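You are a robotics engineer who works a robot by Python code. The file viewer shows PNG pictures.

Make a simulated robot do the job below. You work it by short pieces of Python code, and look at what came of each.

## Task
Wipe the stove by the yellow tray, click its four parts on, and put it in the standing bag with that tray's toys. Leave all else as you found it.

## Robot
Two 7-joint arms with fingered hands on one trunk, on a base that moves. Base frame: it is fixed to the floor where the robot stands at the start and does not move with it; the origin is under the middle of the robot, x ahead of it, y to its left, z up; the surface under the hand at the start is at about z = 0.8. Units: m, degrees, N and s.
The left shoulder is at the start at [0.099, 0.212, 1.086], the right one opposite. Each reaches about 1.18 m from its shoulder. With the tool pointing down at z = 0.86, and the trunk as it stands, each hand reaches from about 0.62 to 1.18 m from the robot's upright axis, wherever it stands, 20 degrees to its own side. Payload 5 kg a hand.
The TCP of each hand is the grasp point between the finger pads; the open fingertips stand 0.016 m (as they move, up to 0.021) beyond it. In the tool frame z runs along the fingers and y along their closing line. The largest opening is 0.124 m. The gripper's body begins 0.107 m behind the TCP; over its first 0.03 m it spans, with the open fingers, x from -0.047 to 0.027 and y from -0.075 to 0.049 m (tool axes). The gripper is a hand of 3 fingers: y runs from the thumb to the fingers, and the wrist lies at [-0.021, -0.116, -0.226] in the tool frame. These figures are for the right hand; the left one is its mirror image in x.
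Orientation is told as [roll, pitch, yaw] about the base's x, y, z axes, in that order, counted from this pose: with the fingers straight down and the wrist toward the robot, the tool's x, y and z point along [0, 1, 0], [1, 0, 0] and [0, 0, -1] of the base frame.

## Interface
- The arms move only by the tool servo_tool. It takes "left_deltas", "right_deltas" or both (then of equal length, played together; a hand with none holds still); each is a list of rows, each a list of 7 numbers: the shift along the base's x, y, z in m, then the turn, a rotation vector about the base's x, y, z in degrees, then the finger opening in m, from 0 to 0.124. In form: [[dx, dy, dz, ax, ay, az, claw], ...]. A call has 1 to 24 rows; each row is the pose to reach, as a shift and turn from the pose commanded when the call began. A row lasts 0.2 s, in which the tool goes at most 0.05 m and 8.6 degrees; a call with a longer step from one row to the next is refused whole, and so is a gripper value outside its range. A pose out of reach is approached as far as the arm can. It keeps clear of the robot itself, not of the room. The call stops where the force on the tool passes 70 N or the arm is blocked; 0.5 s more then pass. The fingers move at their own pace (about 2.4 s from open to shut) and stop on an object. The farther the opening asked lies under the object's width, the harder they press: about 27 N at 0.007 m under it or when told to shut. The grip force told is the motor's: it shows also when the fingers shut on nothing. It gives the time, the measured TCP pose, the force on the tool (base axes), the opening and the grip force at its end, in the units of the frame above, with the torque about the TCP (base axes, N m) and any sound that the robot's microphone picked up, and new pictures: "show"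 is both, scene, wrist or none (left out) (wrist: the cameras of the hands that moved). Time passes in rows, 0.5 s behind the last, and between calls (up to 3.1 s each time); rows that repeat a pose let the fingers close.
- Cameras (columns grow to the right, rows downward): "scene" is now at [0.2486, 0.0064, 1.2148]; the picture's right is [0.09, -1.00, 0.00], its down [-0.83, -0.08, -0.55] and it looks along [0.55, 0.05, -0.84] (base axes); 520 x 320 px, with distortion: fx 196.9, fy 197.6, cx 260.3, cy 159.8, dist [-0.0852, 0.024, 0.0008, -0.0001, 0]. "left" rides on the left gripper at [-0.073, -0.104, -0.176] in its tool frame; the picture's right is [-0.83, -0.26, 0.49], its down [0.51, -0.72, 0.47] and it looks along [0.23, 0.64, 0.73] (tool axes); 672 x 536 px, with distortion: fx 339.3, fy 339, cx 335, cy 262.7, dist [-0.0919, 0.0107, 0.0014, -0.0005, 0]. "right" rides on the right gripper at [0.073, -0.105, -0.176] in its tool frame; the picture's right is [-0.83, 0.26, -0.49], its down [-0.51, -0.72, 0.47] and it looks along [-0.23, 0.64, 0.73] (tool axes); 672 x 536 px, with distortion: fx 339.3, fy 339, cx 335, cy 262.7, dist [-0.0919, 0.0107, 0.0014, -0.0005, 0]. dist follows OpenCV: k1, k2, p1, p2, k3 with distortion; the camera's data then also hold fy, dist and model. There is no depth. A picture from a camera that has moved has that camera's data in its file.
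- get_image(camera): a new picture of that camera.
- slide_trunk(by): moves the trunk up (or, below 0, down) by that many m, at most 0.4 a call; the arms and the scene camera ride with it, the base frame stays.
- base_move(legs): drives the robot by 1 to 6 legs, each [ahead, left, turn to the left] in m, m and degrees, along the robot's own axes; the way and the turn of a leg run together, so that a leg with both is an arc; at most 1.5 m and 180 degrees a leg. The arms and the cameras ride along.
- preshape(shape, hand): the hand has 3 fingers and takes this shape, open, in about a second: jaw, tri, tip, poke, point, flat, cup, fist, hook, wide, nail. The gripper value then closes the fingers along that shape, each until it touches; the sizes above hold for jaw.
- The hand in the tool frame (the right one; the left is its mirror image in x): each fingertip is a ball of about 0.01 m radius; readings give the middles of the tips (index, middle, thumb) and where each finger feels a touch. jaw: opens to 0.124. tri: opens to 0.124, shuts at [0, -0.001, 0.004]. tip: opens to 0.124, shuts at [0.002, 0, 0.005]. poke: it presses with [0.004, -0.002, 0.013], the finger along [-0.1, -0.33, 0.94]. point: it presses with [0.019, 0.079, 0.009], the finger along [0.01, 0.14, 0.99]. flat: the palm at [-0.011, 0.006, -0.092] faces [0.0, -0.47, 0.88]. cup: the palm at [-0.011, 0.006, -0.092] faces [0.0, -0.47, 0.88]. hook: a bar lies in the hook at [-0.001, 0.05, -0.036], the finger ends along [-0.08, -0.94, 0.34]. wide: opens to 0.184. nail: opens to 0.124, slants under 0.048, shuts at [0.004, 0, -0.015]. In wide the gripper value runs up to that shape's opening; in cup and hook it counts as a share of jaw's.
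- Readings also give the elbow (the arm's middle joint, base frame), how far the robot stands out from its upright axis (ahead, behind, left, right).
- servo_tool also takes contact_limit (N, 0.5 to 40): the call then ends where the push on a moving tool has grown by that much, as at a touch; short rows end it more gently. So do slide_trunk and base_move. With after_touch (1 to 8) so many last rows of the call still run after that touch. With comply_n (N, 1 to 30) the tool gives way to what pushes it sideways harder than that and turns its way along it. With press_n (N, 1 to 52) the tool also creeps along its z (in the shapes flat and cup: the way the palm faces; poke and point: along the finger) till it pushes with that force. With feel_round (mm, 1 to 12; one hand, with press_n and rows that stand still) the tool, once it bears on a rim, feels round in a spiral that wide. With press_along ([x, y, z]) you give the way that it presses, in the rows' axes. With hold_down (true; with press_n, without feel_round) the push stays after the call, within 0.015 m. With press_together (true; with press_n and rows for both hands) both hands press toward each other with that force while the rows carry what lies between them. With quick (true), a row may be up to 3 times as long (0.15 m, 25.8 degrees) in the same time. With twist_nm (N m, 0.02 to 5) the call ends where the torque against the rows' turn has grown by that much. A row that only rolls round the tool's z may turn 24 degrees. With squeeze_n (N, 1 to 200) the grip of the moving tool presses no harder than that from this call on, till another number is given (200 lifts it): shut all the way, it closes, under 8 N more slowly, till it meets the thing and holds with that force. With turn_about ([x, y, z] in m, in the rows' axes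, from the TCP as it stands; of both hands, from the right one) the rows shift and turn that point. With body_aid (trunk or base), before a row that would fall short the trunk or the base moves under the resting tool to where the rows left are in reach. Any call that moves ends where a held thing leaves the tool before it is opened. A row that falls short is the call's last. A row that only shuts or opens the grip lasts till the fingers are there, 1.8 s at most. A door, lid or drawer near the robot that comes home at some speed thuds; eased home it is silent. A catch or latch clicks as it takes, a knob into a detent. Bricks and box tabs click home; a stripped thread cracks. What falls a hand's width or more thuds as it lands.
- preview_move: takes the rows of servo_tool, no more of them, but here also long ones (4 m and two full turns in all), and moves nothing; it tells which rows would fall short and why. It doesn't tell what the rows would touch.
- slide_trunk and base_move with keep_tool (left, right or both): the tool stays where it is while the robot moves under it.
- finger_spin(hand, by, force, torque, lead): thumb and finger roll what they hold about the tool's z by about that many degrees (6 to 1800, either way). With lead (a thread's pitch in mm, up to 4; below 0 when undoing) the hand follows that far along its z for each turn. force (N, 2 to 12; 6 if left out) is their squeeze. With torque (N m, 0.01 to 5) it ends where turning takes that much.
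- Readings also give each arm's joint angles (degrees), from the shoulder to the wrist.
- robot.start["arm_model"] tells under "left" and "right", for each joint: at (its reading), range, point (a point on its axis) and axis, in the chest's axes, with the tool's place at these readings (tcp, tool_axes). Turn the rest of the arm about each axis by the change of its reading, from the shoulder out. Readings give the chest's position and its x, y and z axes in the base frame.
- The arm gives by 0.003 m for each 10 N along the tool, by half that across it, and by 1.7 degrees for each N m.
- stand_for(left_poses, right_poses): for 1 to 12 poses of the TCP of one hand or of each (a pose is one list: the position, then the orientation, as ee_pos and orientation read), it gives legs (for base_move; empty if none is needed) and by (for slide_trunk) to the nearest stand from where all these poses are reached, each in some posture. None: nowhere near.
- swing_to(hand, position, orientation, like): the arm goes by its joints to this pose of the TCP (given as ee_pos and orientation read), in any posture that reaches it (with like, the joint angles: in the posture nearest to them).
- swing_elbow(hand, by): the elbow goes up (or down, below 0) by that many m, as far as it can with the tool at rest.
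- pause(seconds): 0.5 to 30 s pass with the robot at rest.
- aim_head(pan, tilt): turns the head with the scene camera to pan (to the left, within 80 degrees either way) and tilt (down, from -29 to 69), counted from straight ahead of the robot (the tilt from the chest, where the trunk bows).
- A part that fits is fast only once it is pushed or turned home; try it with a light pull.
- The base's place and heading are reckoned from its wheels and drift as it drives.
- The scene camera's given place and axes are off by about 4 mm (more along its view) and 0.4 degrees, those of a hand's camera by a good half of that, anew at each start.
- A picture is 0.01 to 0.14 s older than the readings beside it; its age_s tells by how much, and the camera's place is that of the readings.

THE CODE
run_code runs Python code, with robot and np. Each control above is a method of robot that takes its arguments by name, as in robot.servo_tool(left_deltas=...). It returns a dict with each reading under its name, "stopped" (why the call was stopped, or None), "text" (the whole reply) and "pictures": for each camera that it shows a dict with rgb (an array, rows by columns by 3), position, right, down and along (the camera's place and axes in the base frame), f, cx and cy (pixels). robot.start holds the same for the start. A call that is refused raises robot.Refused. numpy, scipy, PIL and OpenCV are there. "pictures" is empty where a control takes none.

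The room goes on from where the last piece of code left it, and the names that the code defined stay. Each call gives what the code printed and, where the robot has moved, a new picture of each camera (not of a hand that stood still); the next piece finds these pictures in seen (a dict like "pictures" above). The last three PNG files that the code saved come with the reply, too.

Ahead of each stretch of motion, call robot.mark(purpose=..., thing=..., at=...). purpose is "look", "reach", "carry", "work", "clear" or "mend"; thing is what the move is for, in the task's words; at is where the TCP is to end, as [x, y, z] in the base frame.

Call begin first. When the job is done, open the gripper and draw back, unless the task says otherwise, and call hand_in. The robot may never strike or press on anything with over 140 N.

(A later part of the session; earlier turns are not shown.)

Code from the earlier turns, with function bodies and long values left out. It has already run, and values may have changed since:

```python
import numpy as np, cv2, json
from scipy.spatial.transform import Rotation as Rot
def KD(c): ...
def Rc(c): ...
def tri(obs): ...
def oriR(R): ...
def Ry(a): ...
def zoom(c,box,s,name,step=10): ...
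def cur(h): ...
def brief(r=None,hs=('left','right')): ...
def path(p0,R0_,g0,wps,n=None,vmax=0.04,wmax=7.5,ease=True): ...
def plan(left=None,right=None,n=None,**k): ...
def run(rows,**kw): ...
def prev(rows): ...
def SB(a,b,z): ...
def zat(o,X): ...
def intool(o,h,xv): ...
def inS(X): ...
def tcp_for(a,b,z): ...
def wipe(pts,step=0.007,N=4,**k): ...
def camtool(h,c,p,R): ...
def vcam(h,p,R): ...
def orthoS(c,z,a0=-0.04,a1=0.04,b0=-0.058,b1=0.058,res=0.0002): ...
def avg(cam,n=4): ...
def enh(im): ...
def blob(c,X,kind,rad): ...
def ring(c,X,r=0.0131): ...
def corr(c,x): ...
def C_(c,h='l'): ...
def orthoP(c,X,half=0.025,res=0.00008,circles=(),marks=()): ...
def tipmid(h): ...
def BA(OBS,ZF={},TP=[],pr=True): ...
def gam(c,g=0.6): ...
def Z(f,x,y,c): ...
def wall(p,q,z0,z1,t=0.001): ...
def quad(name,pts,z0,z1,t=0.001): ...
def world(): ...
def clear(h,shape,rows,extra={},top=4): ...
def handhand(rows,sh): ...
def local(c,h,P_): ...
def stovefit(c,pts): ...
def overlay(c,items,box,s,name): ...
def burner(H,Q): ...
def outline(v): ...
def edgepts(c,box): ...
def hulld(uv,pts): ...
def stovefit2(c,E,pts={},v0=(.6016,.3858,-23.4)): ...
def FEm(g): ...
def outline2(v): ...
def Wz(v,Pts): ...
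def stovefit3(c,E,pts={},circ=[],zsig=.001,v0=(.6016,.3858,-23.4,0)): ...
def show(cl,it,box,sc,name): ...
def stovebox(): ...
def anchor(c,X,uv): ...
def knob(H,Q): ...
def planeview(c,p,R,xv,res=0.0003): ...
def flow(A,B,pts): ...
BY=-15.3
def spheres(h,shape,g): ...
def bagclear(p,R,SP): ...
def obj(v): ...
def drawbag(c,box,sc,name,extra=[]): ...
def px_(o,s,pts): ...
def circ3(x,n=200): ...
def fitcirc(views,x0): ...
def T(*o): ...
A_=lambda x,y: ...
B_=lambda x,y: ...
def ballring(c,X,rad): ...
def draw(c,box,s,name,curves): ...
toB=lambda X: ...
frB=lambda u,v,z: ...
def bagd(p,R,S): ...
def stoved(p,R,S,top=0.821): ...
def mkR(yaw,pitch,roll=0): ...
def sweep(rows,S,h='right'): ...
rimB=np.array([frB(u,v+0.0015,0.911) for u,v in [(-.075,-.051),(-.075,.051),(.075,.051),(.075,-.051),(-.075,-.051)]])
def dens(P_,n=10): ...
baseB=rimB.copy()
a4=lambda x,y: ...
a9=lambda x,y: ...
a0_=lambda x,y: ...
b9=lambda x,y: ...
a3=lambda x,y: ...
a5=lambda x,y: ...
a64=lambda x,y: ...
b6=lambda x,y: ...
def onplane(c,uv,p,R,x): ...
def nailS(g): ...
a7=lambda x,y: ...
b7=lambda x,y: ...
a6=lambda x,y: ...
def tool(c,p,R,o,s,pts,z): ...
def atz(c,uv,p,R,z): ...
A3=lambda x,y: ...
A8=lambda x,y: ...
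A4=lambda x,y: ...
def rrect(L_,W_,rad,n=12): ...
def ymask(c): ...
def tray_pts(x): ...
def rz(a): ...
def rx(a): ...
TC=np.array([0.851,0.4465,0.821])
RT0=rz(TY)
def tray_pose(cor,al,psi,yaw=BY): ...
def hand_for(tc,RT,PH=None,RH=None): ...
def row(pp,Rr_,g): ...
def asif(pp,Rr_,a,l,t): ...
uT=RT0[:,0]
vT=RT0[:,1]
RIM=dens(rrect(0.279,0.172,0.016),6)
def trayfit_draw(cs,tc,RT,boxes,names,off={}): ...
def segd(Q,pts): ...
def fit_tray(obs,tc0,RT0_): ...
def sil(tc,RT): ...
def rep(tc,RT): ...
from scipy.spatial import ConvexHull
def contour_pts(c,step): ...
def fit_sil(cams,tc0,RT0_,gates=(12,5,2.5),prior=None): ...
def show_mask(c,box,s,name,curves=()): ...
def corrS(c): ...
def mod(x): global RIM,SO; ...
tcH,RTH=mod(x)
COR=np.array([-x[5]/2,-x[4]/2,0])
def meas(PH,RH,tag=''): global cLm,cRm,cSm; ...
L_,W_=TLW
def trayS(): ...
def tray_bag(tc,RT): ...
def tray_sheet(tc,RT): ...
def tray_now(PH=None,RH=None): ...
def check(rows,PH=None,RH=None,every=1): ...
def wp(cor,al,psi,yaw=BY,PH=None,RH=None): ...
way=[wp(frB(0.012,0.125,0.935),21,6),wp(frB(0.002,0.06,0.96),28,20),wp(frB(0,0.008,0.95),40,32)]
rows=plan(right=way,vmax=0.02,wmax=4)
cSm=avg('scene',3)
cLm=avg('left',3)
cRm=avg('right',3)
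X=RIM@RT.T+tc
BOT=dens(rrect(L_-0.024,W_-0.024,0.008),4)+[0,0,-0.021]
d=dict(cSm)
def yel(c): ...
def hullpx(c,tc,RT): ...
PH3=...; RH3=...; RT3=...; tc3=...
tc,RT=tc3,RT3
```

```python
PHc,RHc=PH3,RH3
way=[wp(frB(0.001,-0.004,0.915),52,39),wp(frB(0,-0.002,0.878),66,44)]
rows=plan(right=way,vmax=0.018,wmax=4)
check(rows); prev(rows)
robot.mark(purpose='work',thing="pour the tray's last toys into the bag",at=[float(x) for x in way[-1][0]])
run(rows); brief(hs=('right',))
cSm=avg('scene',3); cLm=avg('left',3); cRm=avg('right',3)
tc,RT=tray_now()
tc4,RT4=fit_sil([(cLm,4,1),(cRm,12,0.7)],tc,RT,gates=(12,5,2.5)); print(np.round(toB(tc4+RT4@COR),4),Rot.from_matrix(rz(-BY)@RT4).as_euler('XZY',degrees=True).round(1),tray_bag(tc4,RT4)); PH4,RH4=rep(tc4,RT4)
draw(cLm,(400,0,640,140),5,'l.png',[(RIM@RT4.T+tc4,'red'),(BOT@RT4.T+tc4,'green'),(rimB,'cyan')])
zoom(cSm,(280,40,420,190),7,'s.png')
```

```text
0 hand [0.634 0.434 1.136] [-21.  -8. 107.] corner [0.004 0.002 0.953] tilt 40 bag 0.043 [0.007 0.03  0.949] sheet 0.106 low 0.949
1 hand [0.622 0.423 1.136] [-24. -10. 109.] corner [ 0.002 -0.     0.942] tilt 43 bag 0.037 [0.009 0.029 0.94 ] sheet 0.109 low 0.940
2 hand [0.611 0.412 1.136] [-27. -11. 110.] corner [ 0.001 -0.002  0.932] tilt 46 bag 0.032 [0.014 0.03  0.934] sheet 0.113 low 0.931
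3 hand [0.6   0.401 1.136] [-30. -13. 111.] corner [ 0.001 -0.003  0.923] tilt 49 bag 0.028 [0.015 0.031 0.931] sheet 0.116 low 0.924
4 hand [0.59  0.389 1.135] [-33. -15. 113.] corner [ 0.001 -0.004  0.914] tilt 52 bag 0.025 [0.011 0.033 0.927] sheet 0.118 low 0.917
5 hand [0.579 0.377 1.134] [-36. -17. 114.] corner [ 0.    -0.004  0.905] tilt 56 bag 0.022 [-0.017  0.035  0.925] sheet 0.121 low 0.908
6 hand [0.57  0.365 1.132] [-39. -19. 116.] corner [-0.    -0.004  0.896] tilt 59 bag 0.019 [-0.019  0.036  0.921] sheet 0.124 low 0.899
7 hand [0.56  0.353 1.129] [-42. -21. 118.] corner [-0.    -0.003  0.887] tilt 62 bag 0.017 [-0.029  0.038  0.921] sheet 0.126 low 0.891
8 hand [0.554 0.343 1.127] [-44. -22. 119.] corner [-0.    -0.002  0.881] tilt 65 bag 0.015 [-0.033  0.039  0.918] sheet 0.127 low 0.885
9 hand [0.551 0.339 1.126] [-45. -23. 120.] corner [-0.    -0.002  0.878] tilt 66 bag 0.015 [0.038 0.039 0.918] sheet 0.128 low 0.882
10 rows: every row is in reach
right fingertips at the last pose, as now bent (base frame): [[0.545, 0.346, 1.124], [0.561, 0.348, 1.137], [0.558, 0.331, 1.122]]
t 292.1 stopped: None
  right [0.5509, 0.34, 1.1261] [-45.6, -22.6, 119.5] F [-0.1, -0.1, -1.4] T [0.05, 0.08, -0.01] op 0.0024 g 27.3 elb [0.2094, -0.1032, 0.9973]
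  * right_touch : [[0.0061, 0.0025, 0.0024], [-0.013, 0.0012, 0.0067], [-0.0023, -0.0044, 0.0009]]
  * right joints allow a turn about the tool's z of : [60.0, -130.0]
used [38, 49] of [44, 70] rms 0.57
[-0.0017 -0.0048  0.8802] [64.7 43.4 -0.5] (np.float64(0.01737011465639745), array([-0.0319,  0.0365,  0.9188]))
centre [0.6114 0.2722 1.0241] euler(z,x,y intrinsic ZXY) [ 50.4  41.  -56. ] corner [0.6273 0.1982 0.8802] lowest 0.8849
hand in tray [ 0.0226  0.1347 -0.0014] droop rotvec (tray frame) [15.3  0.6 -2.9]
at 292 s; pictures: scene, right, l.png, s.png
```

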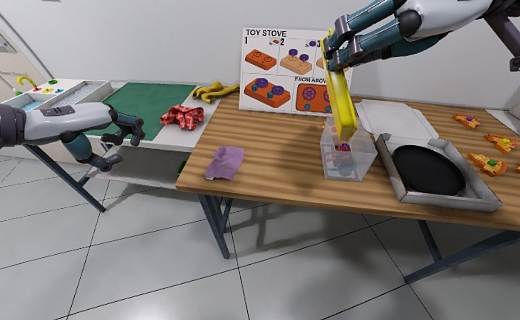

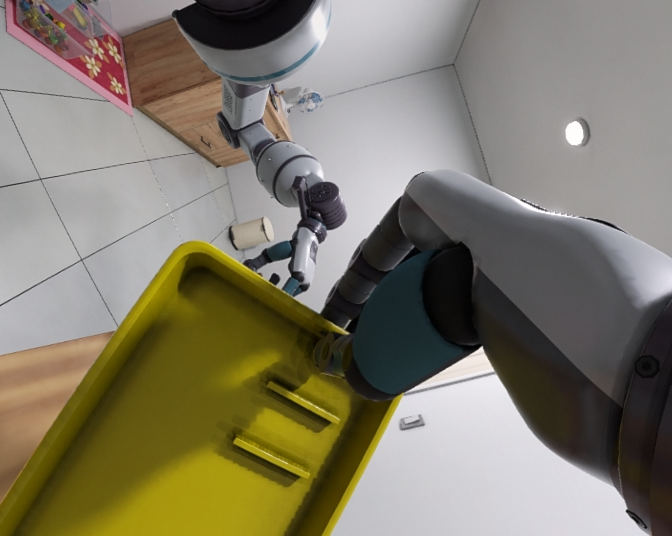

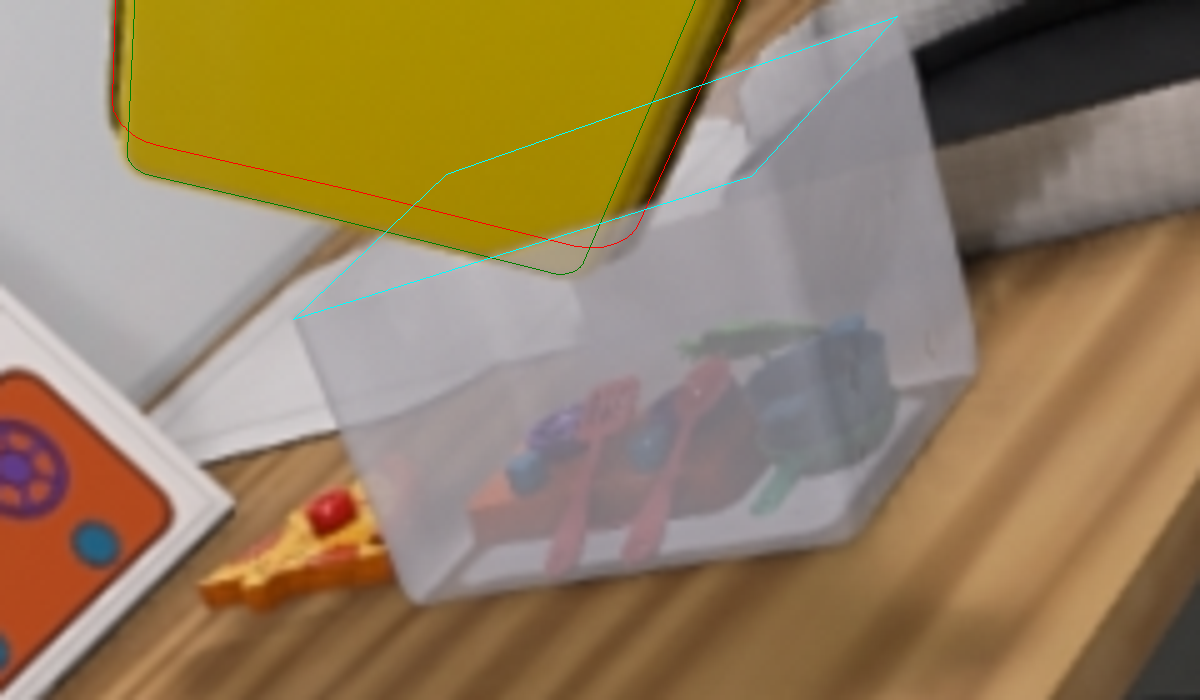

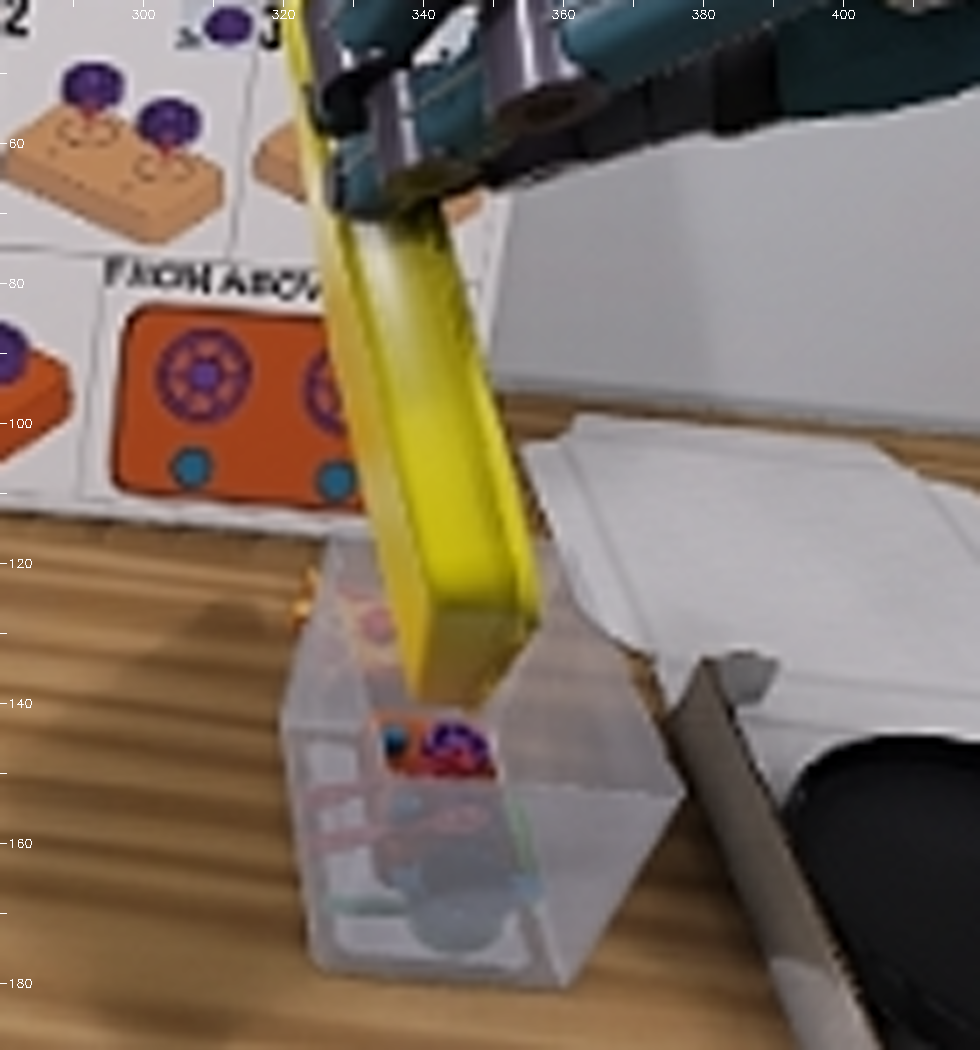

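```python
cS=avg('scene',10); cL=avg('left',10)
def enh(c,box,k=2.2):
    d=dict(c); im=c['rgb'].astype(float); sub=im[box[1]:box[3],box[0]:box[2]]
    g=im.mean(2,keepdims=True); m=sub.mean(); d['rgb']=np.clip((g-m)*1.6+140+(im-g)*k,0,255).astype(np.uint8); return d
bS=(310,110,400,195); bL=(450,0,620,130)
zoom(enh(cS,bS),bS,11,'s.png'); zoom(enh(cL,bL),bL,7,'l.png')
for a,b in [((353,154),(537.5,68.5)),((355.5,165),(564,65.5))]:
    X=tri([(corrS(cS),*a),(cL,*b)]); print(X, np.round(toB(X[0] if isinstance(X,tuple) else X),3))
```

```text
(array([0.6224, 0.1645, 0.8327]), [0.003, 0.003]) [ 0.003 -0.039  0.833]
(array([0.5819, 0.1759, 0.8284]), [0.0022, 0.0022]) [-0.04  -0.038  0.828]
at 292 s; pictures: s.png, l.png
```

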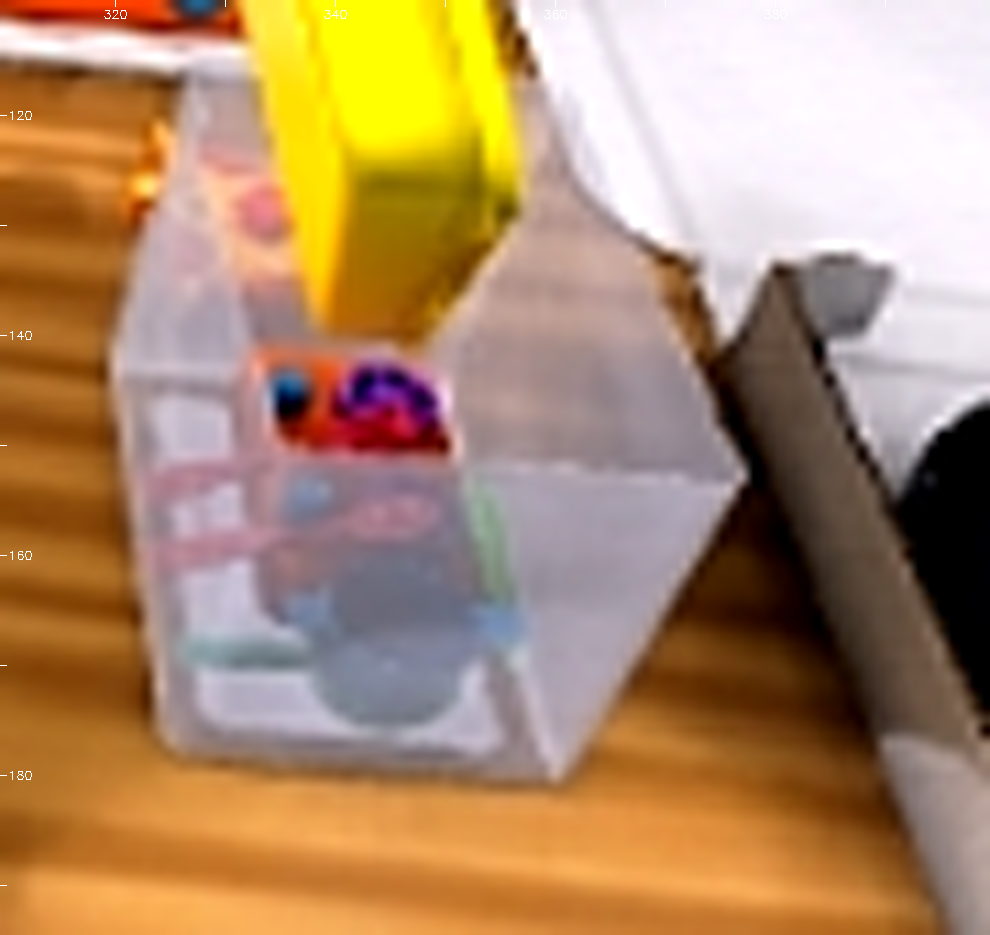

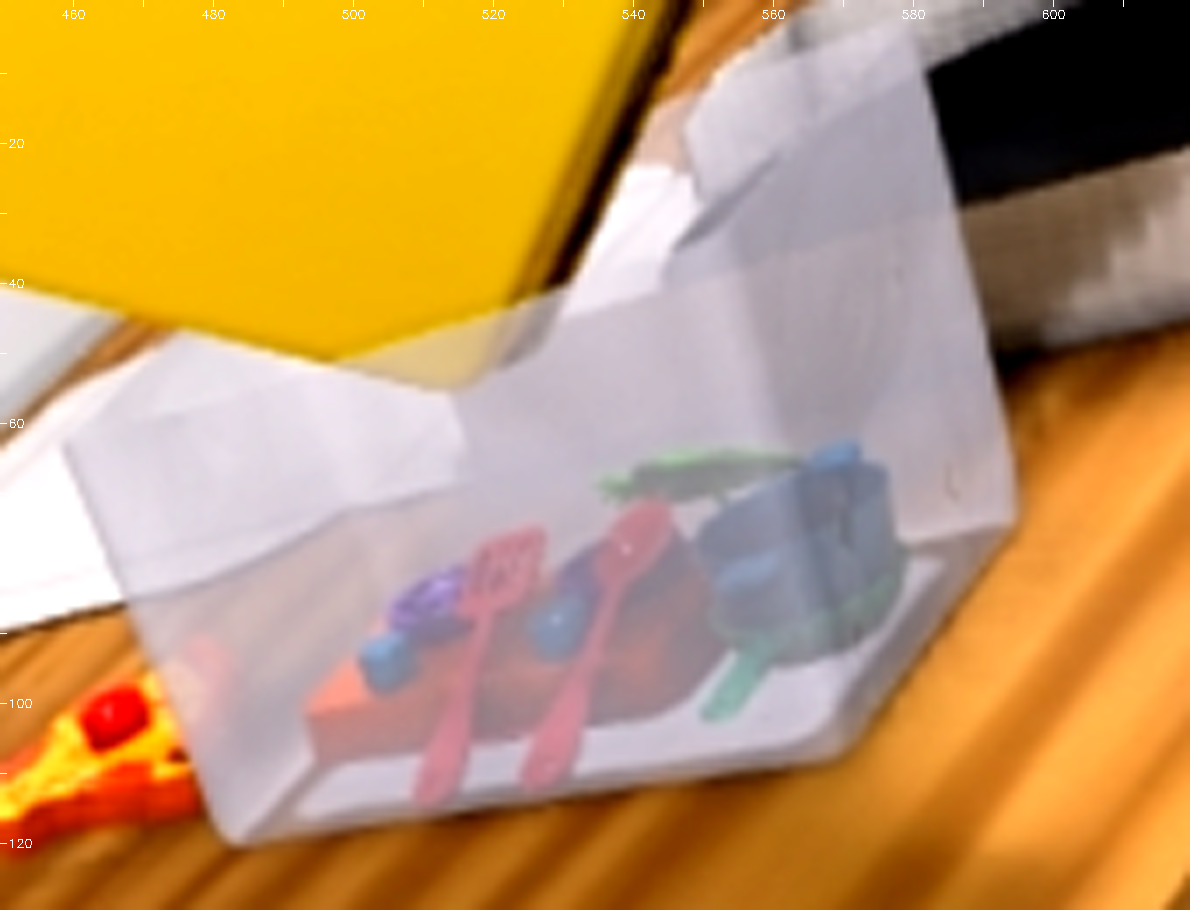

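```python
PHc,RHc=PH4,RH4
way=[wp(frB(0,0.005,0.870),76,45),wp(frB(0,0.010,0.868),90,45)]
rows=plan(right=way,vmax=0.014,wmax=3)
check(rows,every=2); prev(rows)
robot.mark(purpose='work',thing="pour the tray's last toys into the bag",at=[float(x) for x in way[-1][0]])
run(rows); brief(hs=('right',))
cS=avg('scene',8); cL=avg('left',8)
zoom(enh(cS,bS),bS,11,'s.png'); zoom(enh(cL,bL),bL,7,'l.png')
```

```text
0 hand [0.549 0.336 1.127] [-47. -23. 120.] corner [-0.002 -0.003  0.878] tilt 66 bag 0.017 [-0.037  0.038  0.92 ] sheet 0.129 low 0.883
2 hand [0.541 0.319 1.129] [-51. -26. 122.] corner [-0.001  0.001  0.873] tilt 72 bag 0.015 [-0.037  0.038  0.917] sheet 0.130 low 0.878
4 hand [0.534 0.3   1.131] [-56. -29. 125.] corner [-0.     0.005  0.87 ] tilt 77 bag 0.015 [-0.018  0.038  0.915] sheet 0.130 low 0.875
6 hand [0.527 0.28  1.133] [-61. -33. 127.] corner [-0.001  0.008  0.867] tilt 82 bag 0.017 [-0.035  0.036  0.914] sheet 0.131 low 0.873
8 hand [0.522 0.257 1.136] [-66. -36. 130.] corner [-0.001  0.01   0.867] tilt 87 bag 0.020 [-0.032  0.033  0.914] sheet 0.130 low 0.873
10 hand [0.519 0.245 1.137] [-69. -37. 132.] corner [-0.     0.01   0.868] tilt 90 bag 0.021 [-0.     0.031  0.888] sheet 0.129 low 0.875
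11 rows: every row is in reach
right fingertips at the last pose, as now bent (base frame): [[0.513, 0.251, 1.138], [0.527, 0.248, 1.152], [0.526, 0.239, 1.131]]
t 294.7 stopped: None
  right [0.5182, 0.2438, 1.1381] [-69.0, -37.3, 132.0] F [-1.4, -0.4, -0.5] T [-0.03, 0.06, 0.0] op 0.0024 g 27.1 elb [0.138, -0.0775, 0.867]
  * right_touch : [[0.006, 0.0023, 0.0016], [-0.0142, 0.0014, 0.005], [-0.0016, -0.003, 0.0004]]
  * right joints allow a turn about the tool's z of : [100.0, -120.0]
at 295 s; pictures: scene, right, s.png, l.png
```

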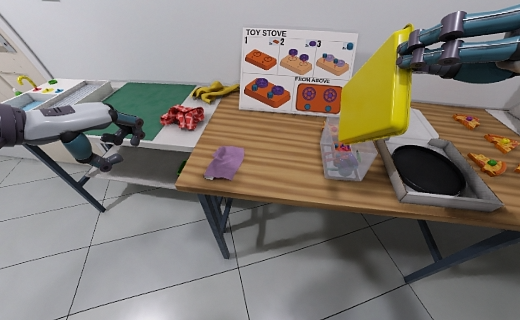

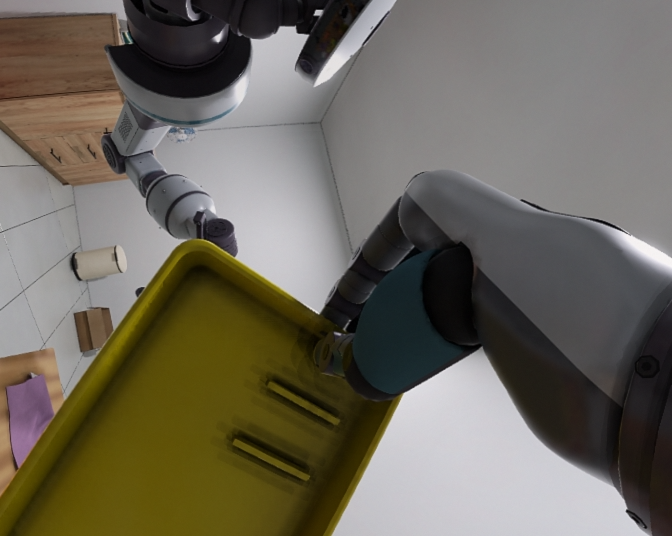

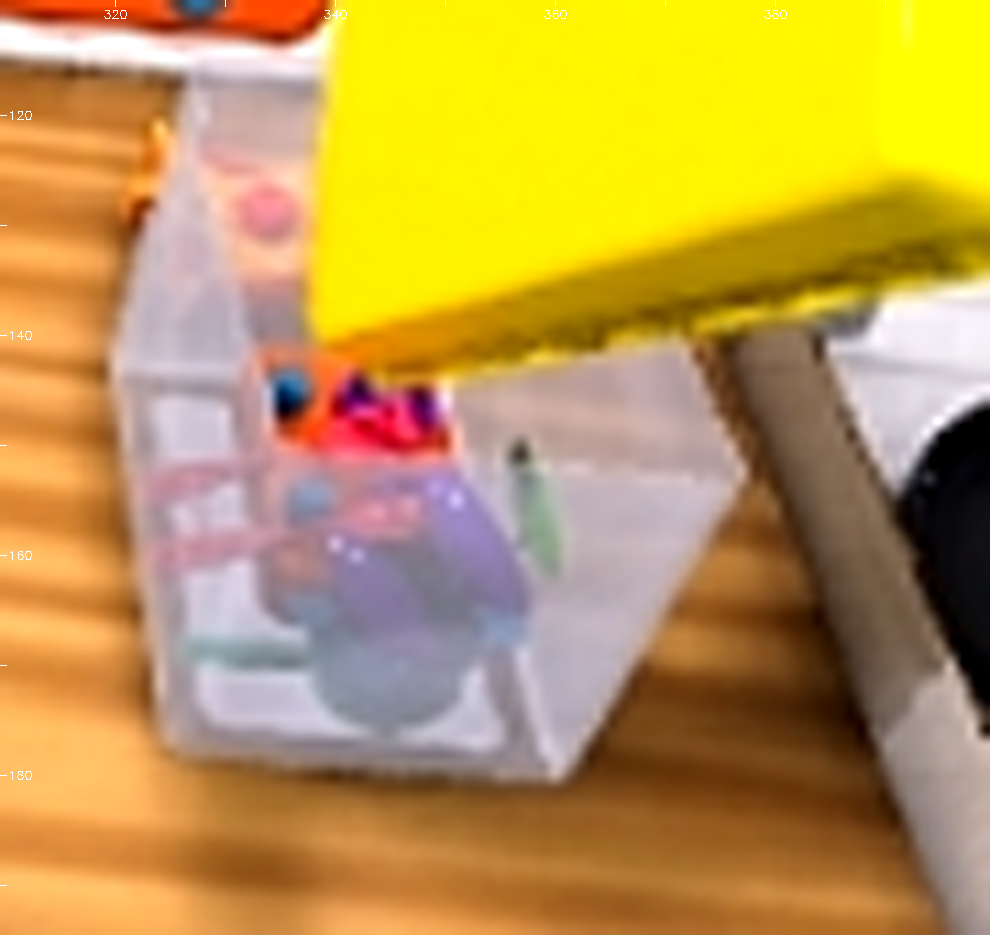

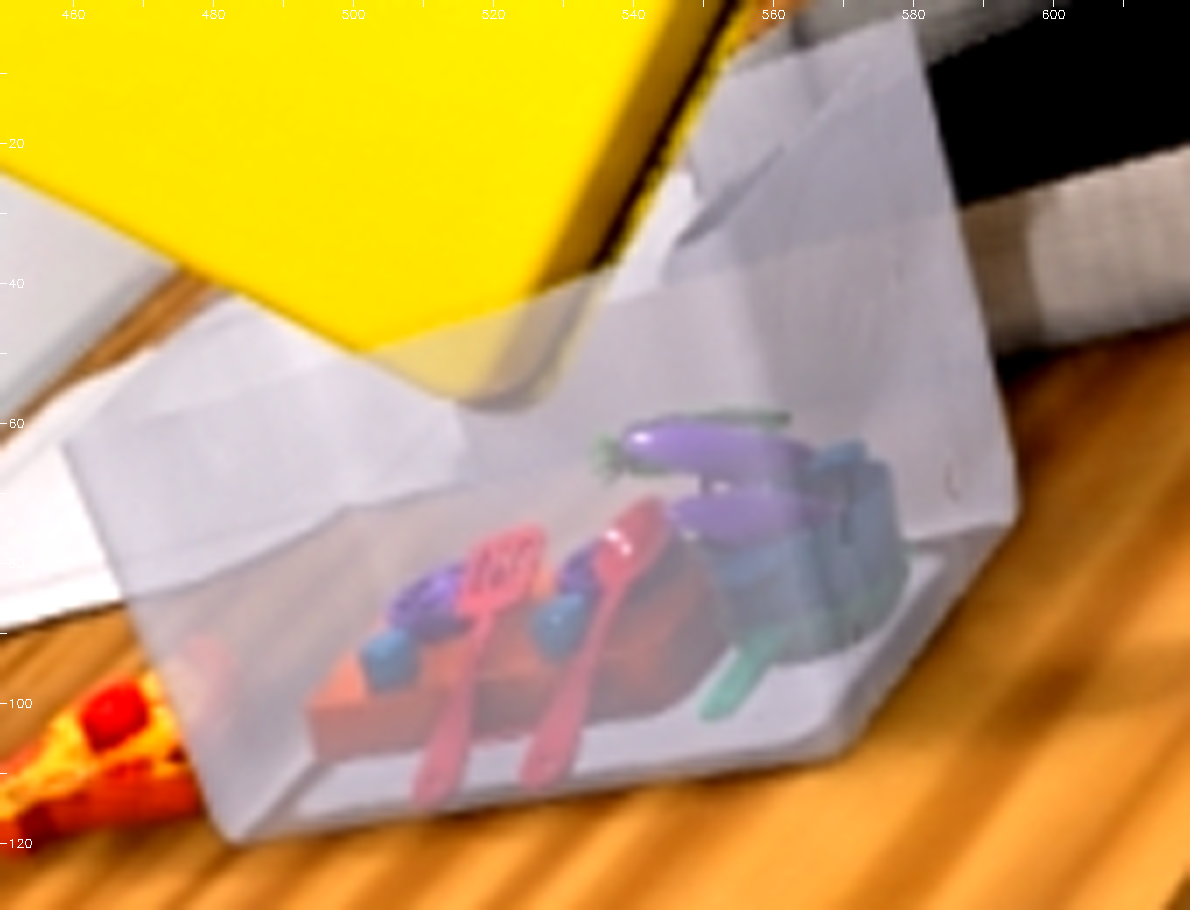

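```python
for nm,a,b in [('carrot stem',(356.7,150.7),(536,64.5)),('carrot tip',(359.8,162),(562,59.5)),('egg1 far',(349.5,153.5),(539,63)),('egg2 far',(340,158.5),(545,72))]:
    X=tri([(corrS(cS),*a),(cL,*b)]); print(nm,X[1], np.round(toB(X[0]),3))
print([np.round(toB(x),3).tolist() for x in (baseB[::max(1,len(baseB)//8)])])
print([np.round(toB(x),3).tolist() for x in (rimB[::max(1,len(rimB)//8)])])
for nm,a,b in [('near right rim',(377.5,152.5),(578.5,3)),('near right base',(360.5,180.5),(594.5,74)),('near left base',(324.5,178),(570,107)),('far left base',(319.5,143),(483,120)),('far left rim',(327,116),(458.5,63))]:
    X=tri([(corrS(cS),*a),(cL,*b)]); print(nm,X[1], np.round(toB(X[0]),3))
cRm=avg('right',3); tc,RT=tray_now()
tc5,RT5=fit_sil([(cL,4,1),(cRm,12,0.7)],tc,RT,gates=(12,5,2.5)); print(np.round(toB(tc5+RT5@COR),4),Rot.from_matrix(rz(-BY)@RT5).as_euler('XZY',degrees=True).round(1),tray_bag(tc5,RT5)); PH5,RH5=rep(tc5,RT5)
```

```text
carrot stem [0.0011, 0.0011] [ 0.011 -0.051  0.836]
carrot tip [0.0017, 0.0017] [-0.033 -0.05   0.834]
egg1 far [0.0032, 0.0032] [-0.013 -0.02   0.848]
egg2 far [0.0024, 0.0024] [-0.034  0.01   0.844]
[[-0.075, -0.05, 0.8], [-0.075, 0.053, 0.8], [0.075, 0.053, 0.8], [0.075, -0.05, 0.8], [-0.075, -0.05, 0.8]]
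[[-0.075, -0.05, 0.911], [-0.075, 0.053, 0.911], [0.075, 0.053, 0.911], [0.075, -0.05, 0.911], [-0.075, -0.05, 0.911]]
near right rim [0.0006, 0.0006] [-0.071 -0.059  0.908]
near right base [0.0007, 0.0007] [-0.072 -0.056  0.798]
near left base [0.0013, 0.0013] [-0.076  0.049  0.801]
far left base [0.0003, 0.0003] [0.075 0.048 0.8  ]
far left rim [0.0017, 0.0017] [0.076 0.048 0.908]
used [29, 47] of [37, 62] rms 0.52
[-0.0029  0.0042  0.8675] [88.  44.6 -1.3] (np.float64(0.020187583539503267), array([-0.0615,  0.0103,  0.927 ]))
centre [0.5928 0.2208 1.0256] euler(z,x,y intrinsic ZXY) [ 72.7  45.4 -88.4] corner [0.6285 0.2072 0.8675] lowest 0.8741
hand in tray [0.0234 0.1349 0.0009] droop rotvec (tray frame) [14.   0.8 -3.3]
at 295 s; pictures: none, as the robot has not moved
```

```python
PHc=(PH4+PH5)/2; RHc=RH4
print('home clearance to sheet',tray_sheet(TC,RT0), tray_sheet(tcH,RTH))
# pose just above home: tray hanging about 16 deg, right end 1.5 cm over the table
RTb=rz(-20.6)@rx(16.0)
pf=np.array([0.9215,0.563,0.8186])-0.006*uT          # where the TCP ends when the tray lies flat
pb=pf+np.array([0,0,0.092])-0.005*vT
Rb=RTb@RH3
way=[wp(frB(0,0.003,0.885),72,45),wp(frB(0,-0.002,0.925),54,39),wp(frB(0,0.012,0.955),38,30),wp(frB(0.002,0.065,0.955),27,18),wp(frB(0.016,0.135,0.915),19,3),(pb,Rb,0.0)]
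rows=plan(right=way,vmax=0.036,wmax=6.5)
check(rows); prev(rows); print(np.round(oriR(Rb),1))
```

```text
home clearance to sheet 0.009196733488189964 0.00774601935214649
0 hand [0.52  0.257 1.138] [-66. -36. 130.] corner [-0.002  0.009  0.869] tilt 87 bag 0.020 [-0.03   0.032  0.913] sheet 0.132 low 0.876
1 hand [0.526 0.282 1.139] [-60. -32. 127.] corner [-0.003  0.006  0.873] tilt 81 bag 0.018 [-0.031  0.034  0.914] sheet 0.133 low 0.879
2 hand [0.534 0.306 1.14 ] [-55. -28. 124.] corner [-0.001  0.004  0.88 ] tilt 75 bag 0.017 [-0.027  0.035  0.916] sheet 0.131 low 0.886
3 hand [0.544 0.328 1.142] [-49. -25. 121.] corner [-0.002  0.002  0.889] tilt 69 bag 0.018 [-0.024  0.035  0.919] sheet 0.130 low 0.894
4 hand [0.558 0.349 1.147] [-43. -22. 118.] corner [-0.003 -0.001  0.901] tilt 63 bag 0.022 [-0.018  0.033  0.923] sheet 0.128 low 0.905
5 hand [0.575 0.37  1.151] [-38. -19. 115.] corner [-0.002 -0.002  0.916] tilt 58 bag 0.027 [-0.008  0.03   0.926] sheet 0.122 low 0.919
6 hand [0.593 0.39  1.151] [-33. -16. 113.] corner [-0.001 -0.002  0.929] tilt 52 bag 0.032 [0.002 0.027 0.931] sheet 0.118 low 0.931
7 hand [0.613 0.412 1.147] [-28. -13. 109.] corner [-0.002  0.002  0.938] tilt 47 bag 0.034 [0.002 0.03  0.938] sheet 0.114 low 0.938
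8 hand [0.635 0.432 1.14 ] [-23. -10. 106.] corner [-0.001  0.007  0.948] tilt 42 bag 0.037 [0.004 0.036 0.945] sheet 0.108 low 0.945
9 hand [0.657 0.453 1.131] [-19.  -7. 103.] corner [-0.     0.016  0.956] tilt 37 bag 0.040 [0.005 0.044 0.951] sheet 0.103 low 0.951
10 hand [0.681 0.473 1.12 ] [-16.  -5. 100.] corner [-0.001  0.031  0.957] tilt 34 bag 0.038 [0.006 0.058 0.95 ] sheet 0.098 low 0.950
11 hand [0.705 0.493 1.107] [-13.  -3.  97.] corner [-0.     0.047  0.956] tilt 31 bag 0.041 [0.011 0.073 0.947] sheet 0.093 low 0.947
12 hand [0.73  0.51  1.091] [-10.  -1.  94.] corner [0.002 0.062 0.955] tilt 28 bag 0.044 [0.011 0.068 0.954] sheet 0.088 low 0.945
13 hand [0.754 0.524 1.075] [-8.  1. 91.] corner [0.004 0.079 0.949] tilt 26 bag 0.047 [0.013 0.084 0.947] sheet 0.082 low 0.938
14 hand [0.78  0.538 1.057] [-6.  2. 88.] corner [0.007 0.098 0.941] tilt 24 bag 0.056 [0.016 0.102 0.938] sheet 0.077 low 0.928
15 hand [0.805 0.55  1.037] [-5.  4. 85.] corner [0.01  0.116 0.931] tilt 22 bag 0.068 [0.026 0.118 0.932] sheet 0.071 low 0.917
16 hand [0.829 0.558 1.016] [-3.  6. 81.] corner [0.014 0.13  0.92 ] tilt 20 bag 0.079 [0.03  0.131 0.921] sheet 0.065 low 0.905
17 hand [0.852 0.559 0.993] [-2.  7. 79.] corner [0.021 0.14  0.906] tilt 18 bag 0.088 [0.037 0.14  0.906] sheet 0.057 low 0.890
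18 hand [0.873 0.56  0.969] [-1.  8. 77.] corner [0.03  0.149 0.887] tilt 17 bag 0.095 [0.078 0.148 0.887] sheet 0.047 low 0.870
19 hand [0.893 0.56  0.942] [-1.  9. 74.] corner [0.038 0.157 0.866] tilt 16 bag 0.103 [0.082 0.155 0.865] sheet 0.031 low 0.848
20 hand [0.908 0.56  0.921] [-0. 10. 73.] corner [0.044 0.164 0.849] tilt 16 bag 0.109 [0.084 0.161 0.848] sheet 0.018 low 0.830
21 hand [0.914 0.56  0.911] [-0. 10. 72.] corner [0.046 0.167 0.841] tilt 15 bag 0.111 [0.086 0.163 0.84 ] sheet 0.012 low 0.821
22 rows: every row is in reach
right fingertips at the last pose, as now bent (base frame): [[0.912, 0.568, 0.906], [0.931, 0.561, 0.905], [0.912, 0.549, 0.91]]
[-0.1 10.1 71.8]
at 295 s; pictures: scene
```

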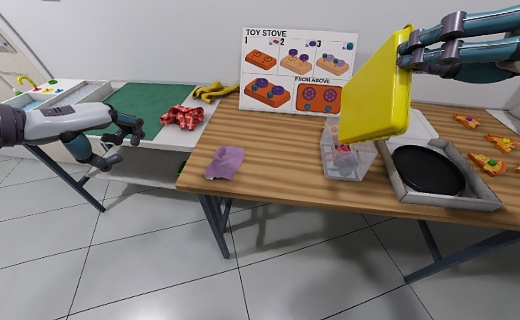

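```python
pf=np.array([0.9215,0.563,0.8186])-0.009*uT
pb=pf+np.array([0,0,0.092])-0.005*vT
way[-1]=(pb,Rb,0.0)
rows=plan(right=way,vmax=0.034,wmax=6)
robot.mark(purpose='carry',thing='empty yellow tray, back to its place',at=[float(x) for x in pb])
run(rows); brief(hs=('right',))
cSm=avg('scene',3); cLm=avg('left',3); cRm=avg('right',3); tc,RT=tray_now(PH3,RH3)
tc6,RT6=fit_sil([(corrS(cSm),3,0.7),(cLm,4,1),(cRm,12,0.7)],tc,RT,gates=(12,5,2.5)); PH6,RH6=rep(tc6,RT6); print('sheet',tray_sheet(tc6,RT6))
draw(cLm,(260,0,620,300),3,'l.png',[(RIM@RT6.T+tc6,'red'),(RIM@RT0.T+TC,'cyan')])
draw(corrS(cSm),(180,60,400,200),5,'s.png',[(RIM@RT6.T+tc6,'red'),(RIM@RT0.T+TC,'cyan')])
```

```text
t 299.8 stopped: None
  right [0.9129, 0.5607, 0.9101] [-0.3, 9.8, 72.1] F [-0.2, 0.0, -0.6] T [0.07, -0.07, -0.03] op 0.0031 g 26.8 elb [0.5225, 0.2694, 1.1071]
  * right_touch : [[0.0061, 0.0016, 0.0022], [-0.0161, 0.0028, 0.0079], [-0.0022, -0.0033, 0.0001]]
  * right joints allow a turn about the tool's z of : [140.0, -20.0]
used [69, 86, 49] of [73, 91, 61] rms 0.59
centre [0.8473 0.4467 0.8752] euler(z,x,y intrinsic ZXY) [-20.   16.6   1.5] corner [0.7227 0.3492 0.8377] lowest 0.8174
hand in tray [ 0.0228  0.1341 -0.0029] droop rotvec (tray frame) [16.4  1.5 -1.9]
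sheet 0.012716555904008733
at 300 s; pictures: scene, right, l.png, s.png
```

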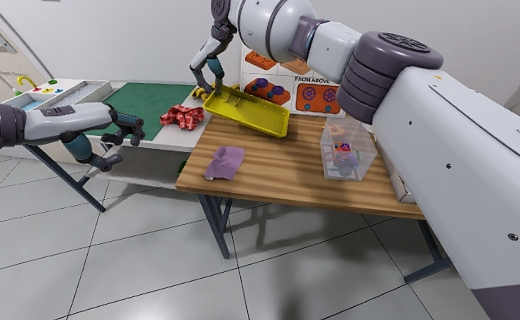

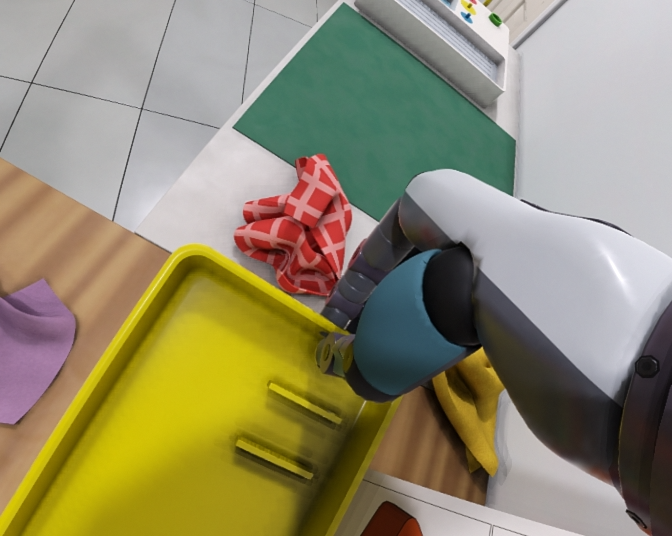

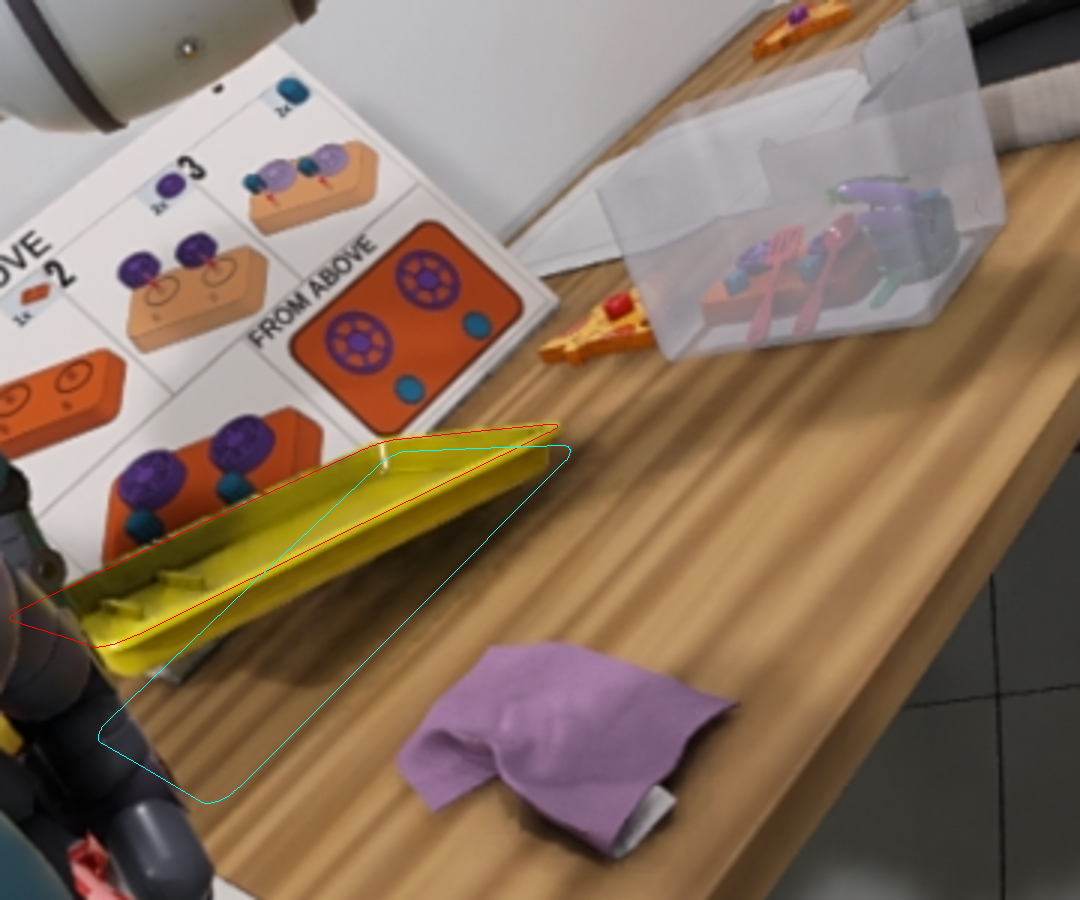

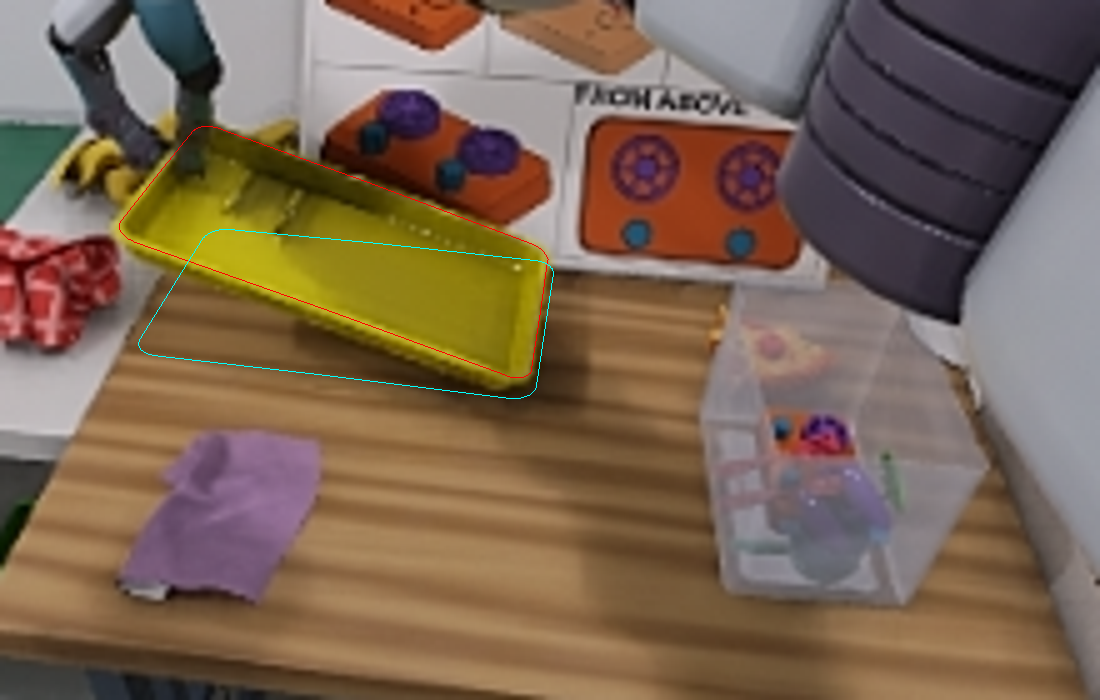

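```python
p,R=cur('right')
Rf=mkR(70.0,10.5)
pe=pf+np.array([0,0,0.0008])
way=[(pf+np.array([0,0,0.07])-0.006*vT,rz(-0.4)@Rb,0.0),(pf+np.array([0,0,0.035])-0.001*vT,mkR(70.6,10.3),0.0),(pe,Rf,0.0)]
rows=plan(right=way,vmax=0.012); prev(rows)
robot.mark(purpose='carry',thing='empty yellow tray, back to its place',at=[float(x) for x in pe])
run(rows,contact_limit=8); brief(hs=('right',))
cSm=avg('scene',3); cLm=avg('left',3); cRm=avg('right',3)
tc7,RT7=fit_sil([(corrS(cSm),3,0.7),(cLm,4,1),(cRm,12,0.7)],TC-0.006*uT,rz(-20.3),gates=(12,5,2.5)); PH7,RH7=rep(tc7,RT7); print('sheet',tray_sheet(tc7,RT7))
draw(cLm,(260,0,620,300),3,'l.png',[(RIM@RT0.T+TC,'cyan')])
draw(corrS(cSm),(180,60,400,200),5,'s.png',[(RIM@RT0.T+TC,'cyan')])
```

```text
10 rows: every row is in reach
right fingertips at the last pose, as now bent (base frame): [[0.909, 0.574, 0.815], [0.928, 0.567, 0.814], [0.91, 0.555, 0.82]]
t 303.9 stopped: None
  right [0.9115, 0.5664, 0.82] [0.2, 11.0, 69.9] F [0.1, 0.1, 1.1] T [-0.25, 0.01, -0.1] op 0.0038 g 27.1 elb [0.5211, 0.2727, 1.0666]
  * right_touch : [[0.0105, 0.0059, -0.0044], [-0.0149, 0.0044, 0.0004], [-0.0022, -0.0032, 0.0022]]
  * right joints allow a turn about the tool's z of : [130.0, -20.0]
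used [68, 80, 48] of [72, 94, 64] rms 0.77
centre [0.8443 0.4482 0.8226] euler(z,x,y intrinsic ZXY) [-19.5   0.8   1.6] corner [0.7187 0.3449 0.8231] lowest 0.798
hand in tray [ 0.0239  0.1339 -0.0038] droop rotvec (tray frame) [1.8 1.4 0.6]
sheet 0.016695222922905976
at 304 s; pictures: scene, right, l.png, s.png
```

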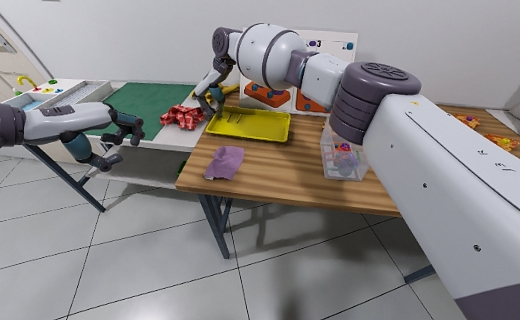

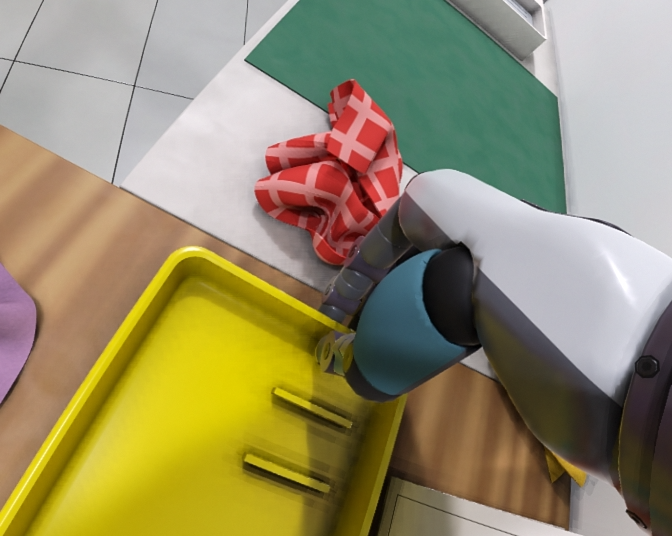

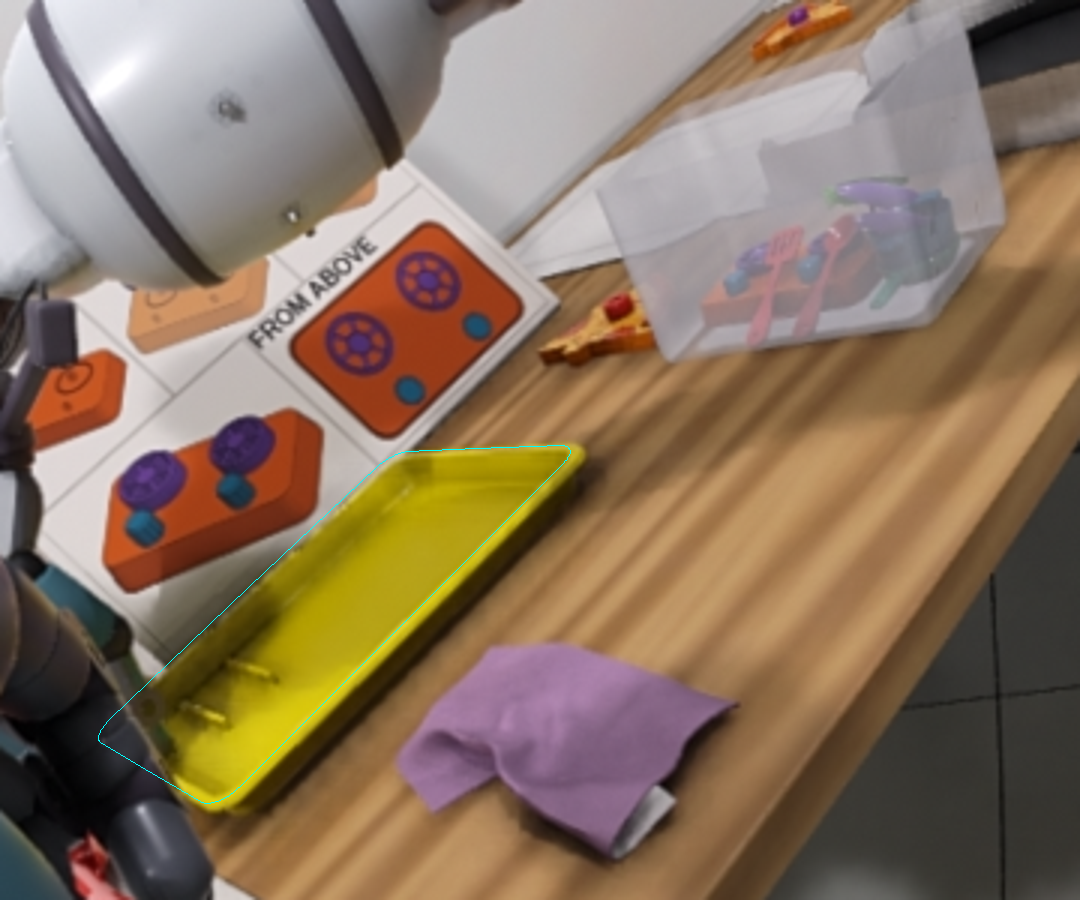

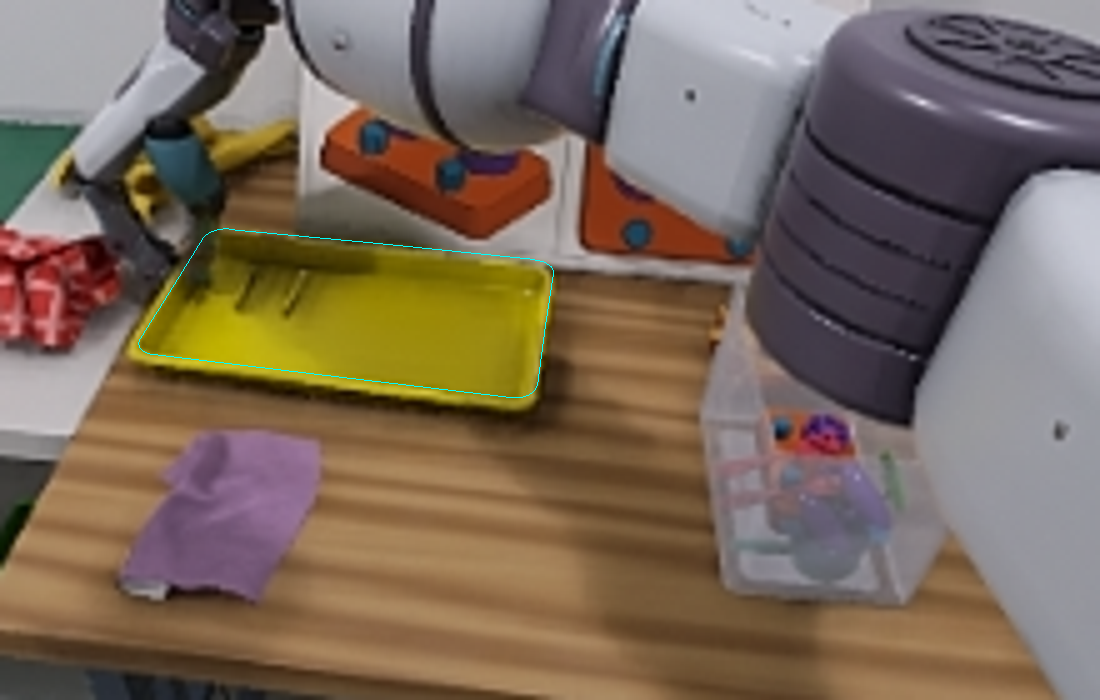

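```python
p,R=cur('right')
rows={'right_deltas':[[0,0,0,0,0,0,0.022],[0,0,0,0,0,0,0.022],[0,0,0.006,0,0,0,0.022],[0,0,0.018,0,0,0,0.022],[-0.002,0,0.036,0,0,0,0.022],[-0.006,0,0.058,0,0,0,0.024],[-0.012,0,0.078,0,0,0,0.03]]}
robot.mark(purpose='clear',thing='yellow tray',at=[float(x) for x in p+[-0.012,0,0.078]])
run(rows); brief(hs=('right',))
cSm=avg('scene',3); cLm=avg('left',3)
draw(cLm,(260,0,620,300),3,'l.png',[(RIM@RT0.T+TC,'cyan')])
print(robot.start['right_ee_pos'],robot.start['right_orientation'],robot.start['left_ee_pos'],robot.start['left_orientation'])
```

```text
t 306.7 stopped: None
  right [0.9011, 0.5662, 0.8964] [0.2, 10.7, 69.9] F [0.3, 0.0, 0.2] T [0.01, 0.02, -0.01] op 0.0295 g 0.1 elb [0.5207, 0.2581, 1.1038]
  * right joints allow a turn about the tool's z of : [140.0, -30.0]
[0.7156, 0.0084, 1.0535] [0.0, 0.0, 0.0] [0.4852, 0.4852, 0.9846] [-0.1, 0.0, 0.1]
at 307 s; pictures: scene, right, l.png
```

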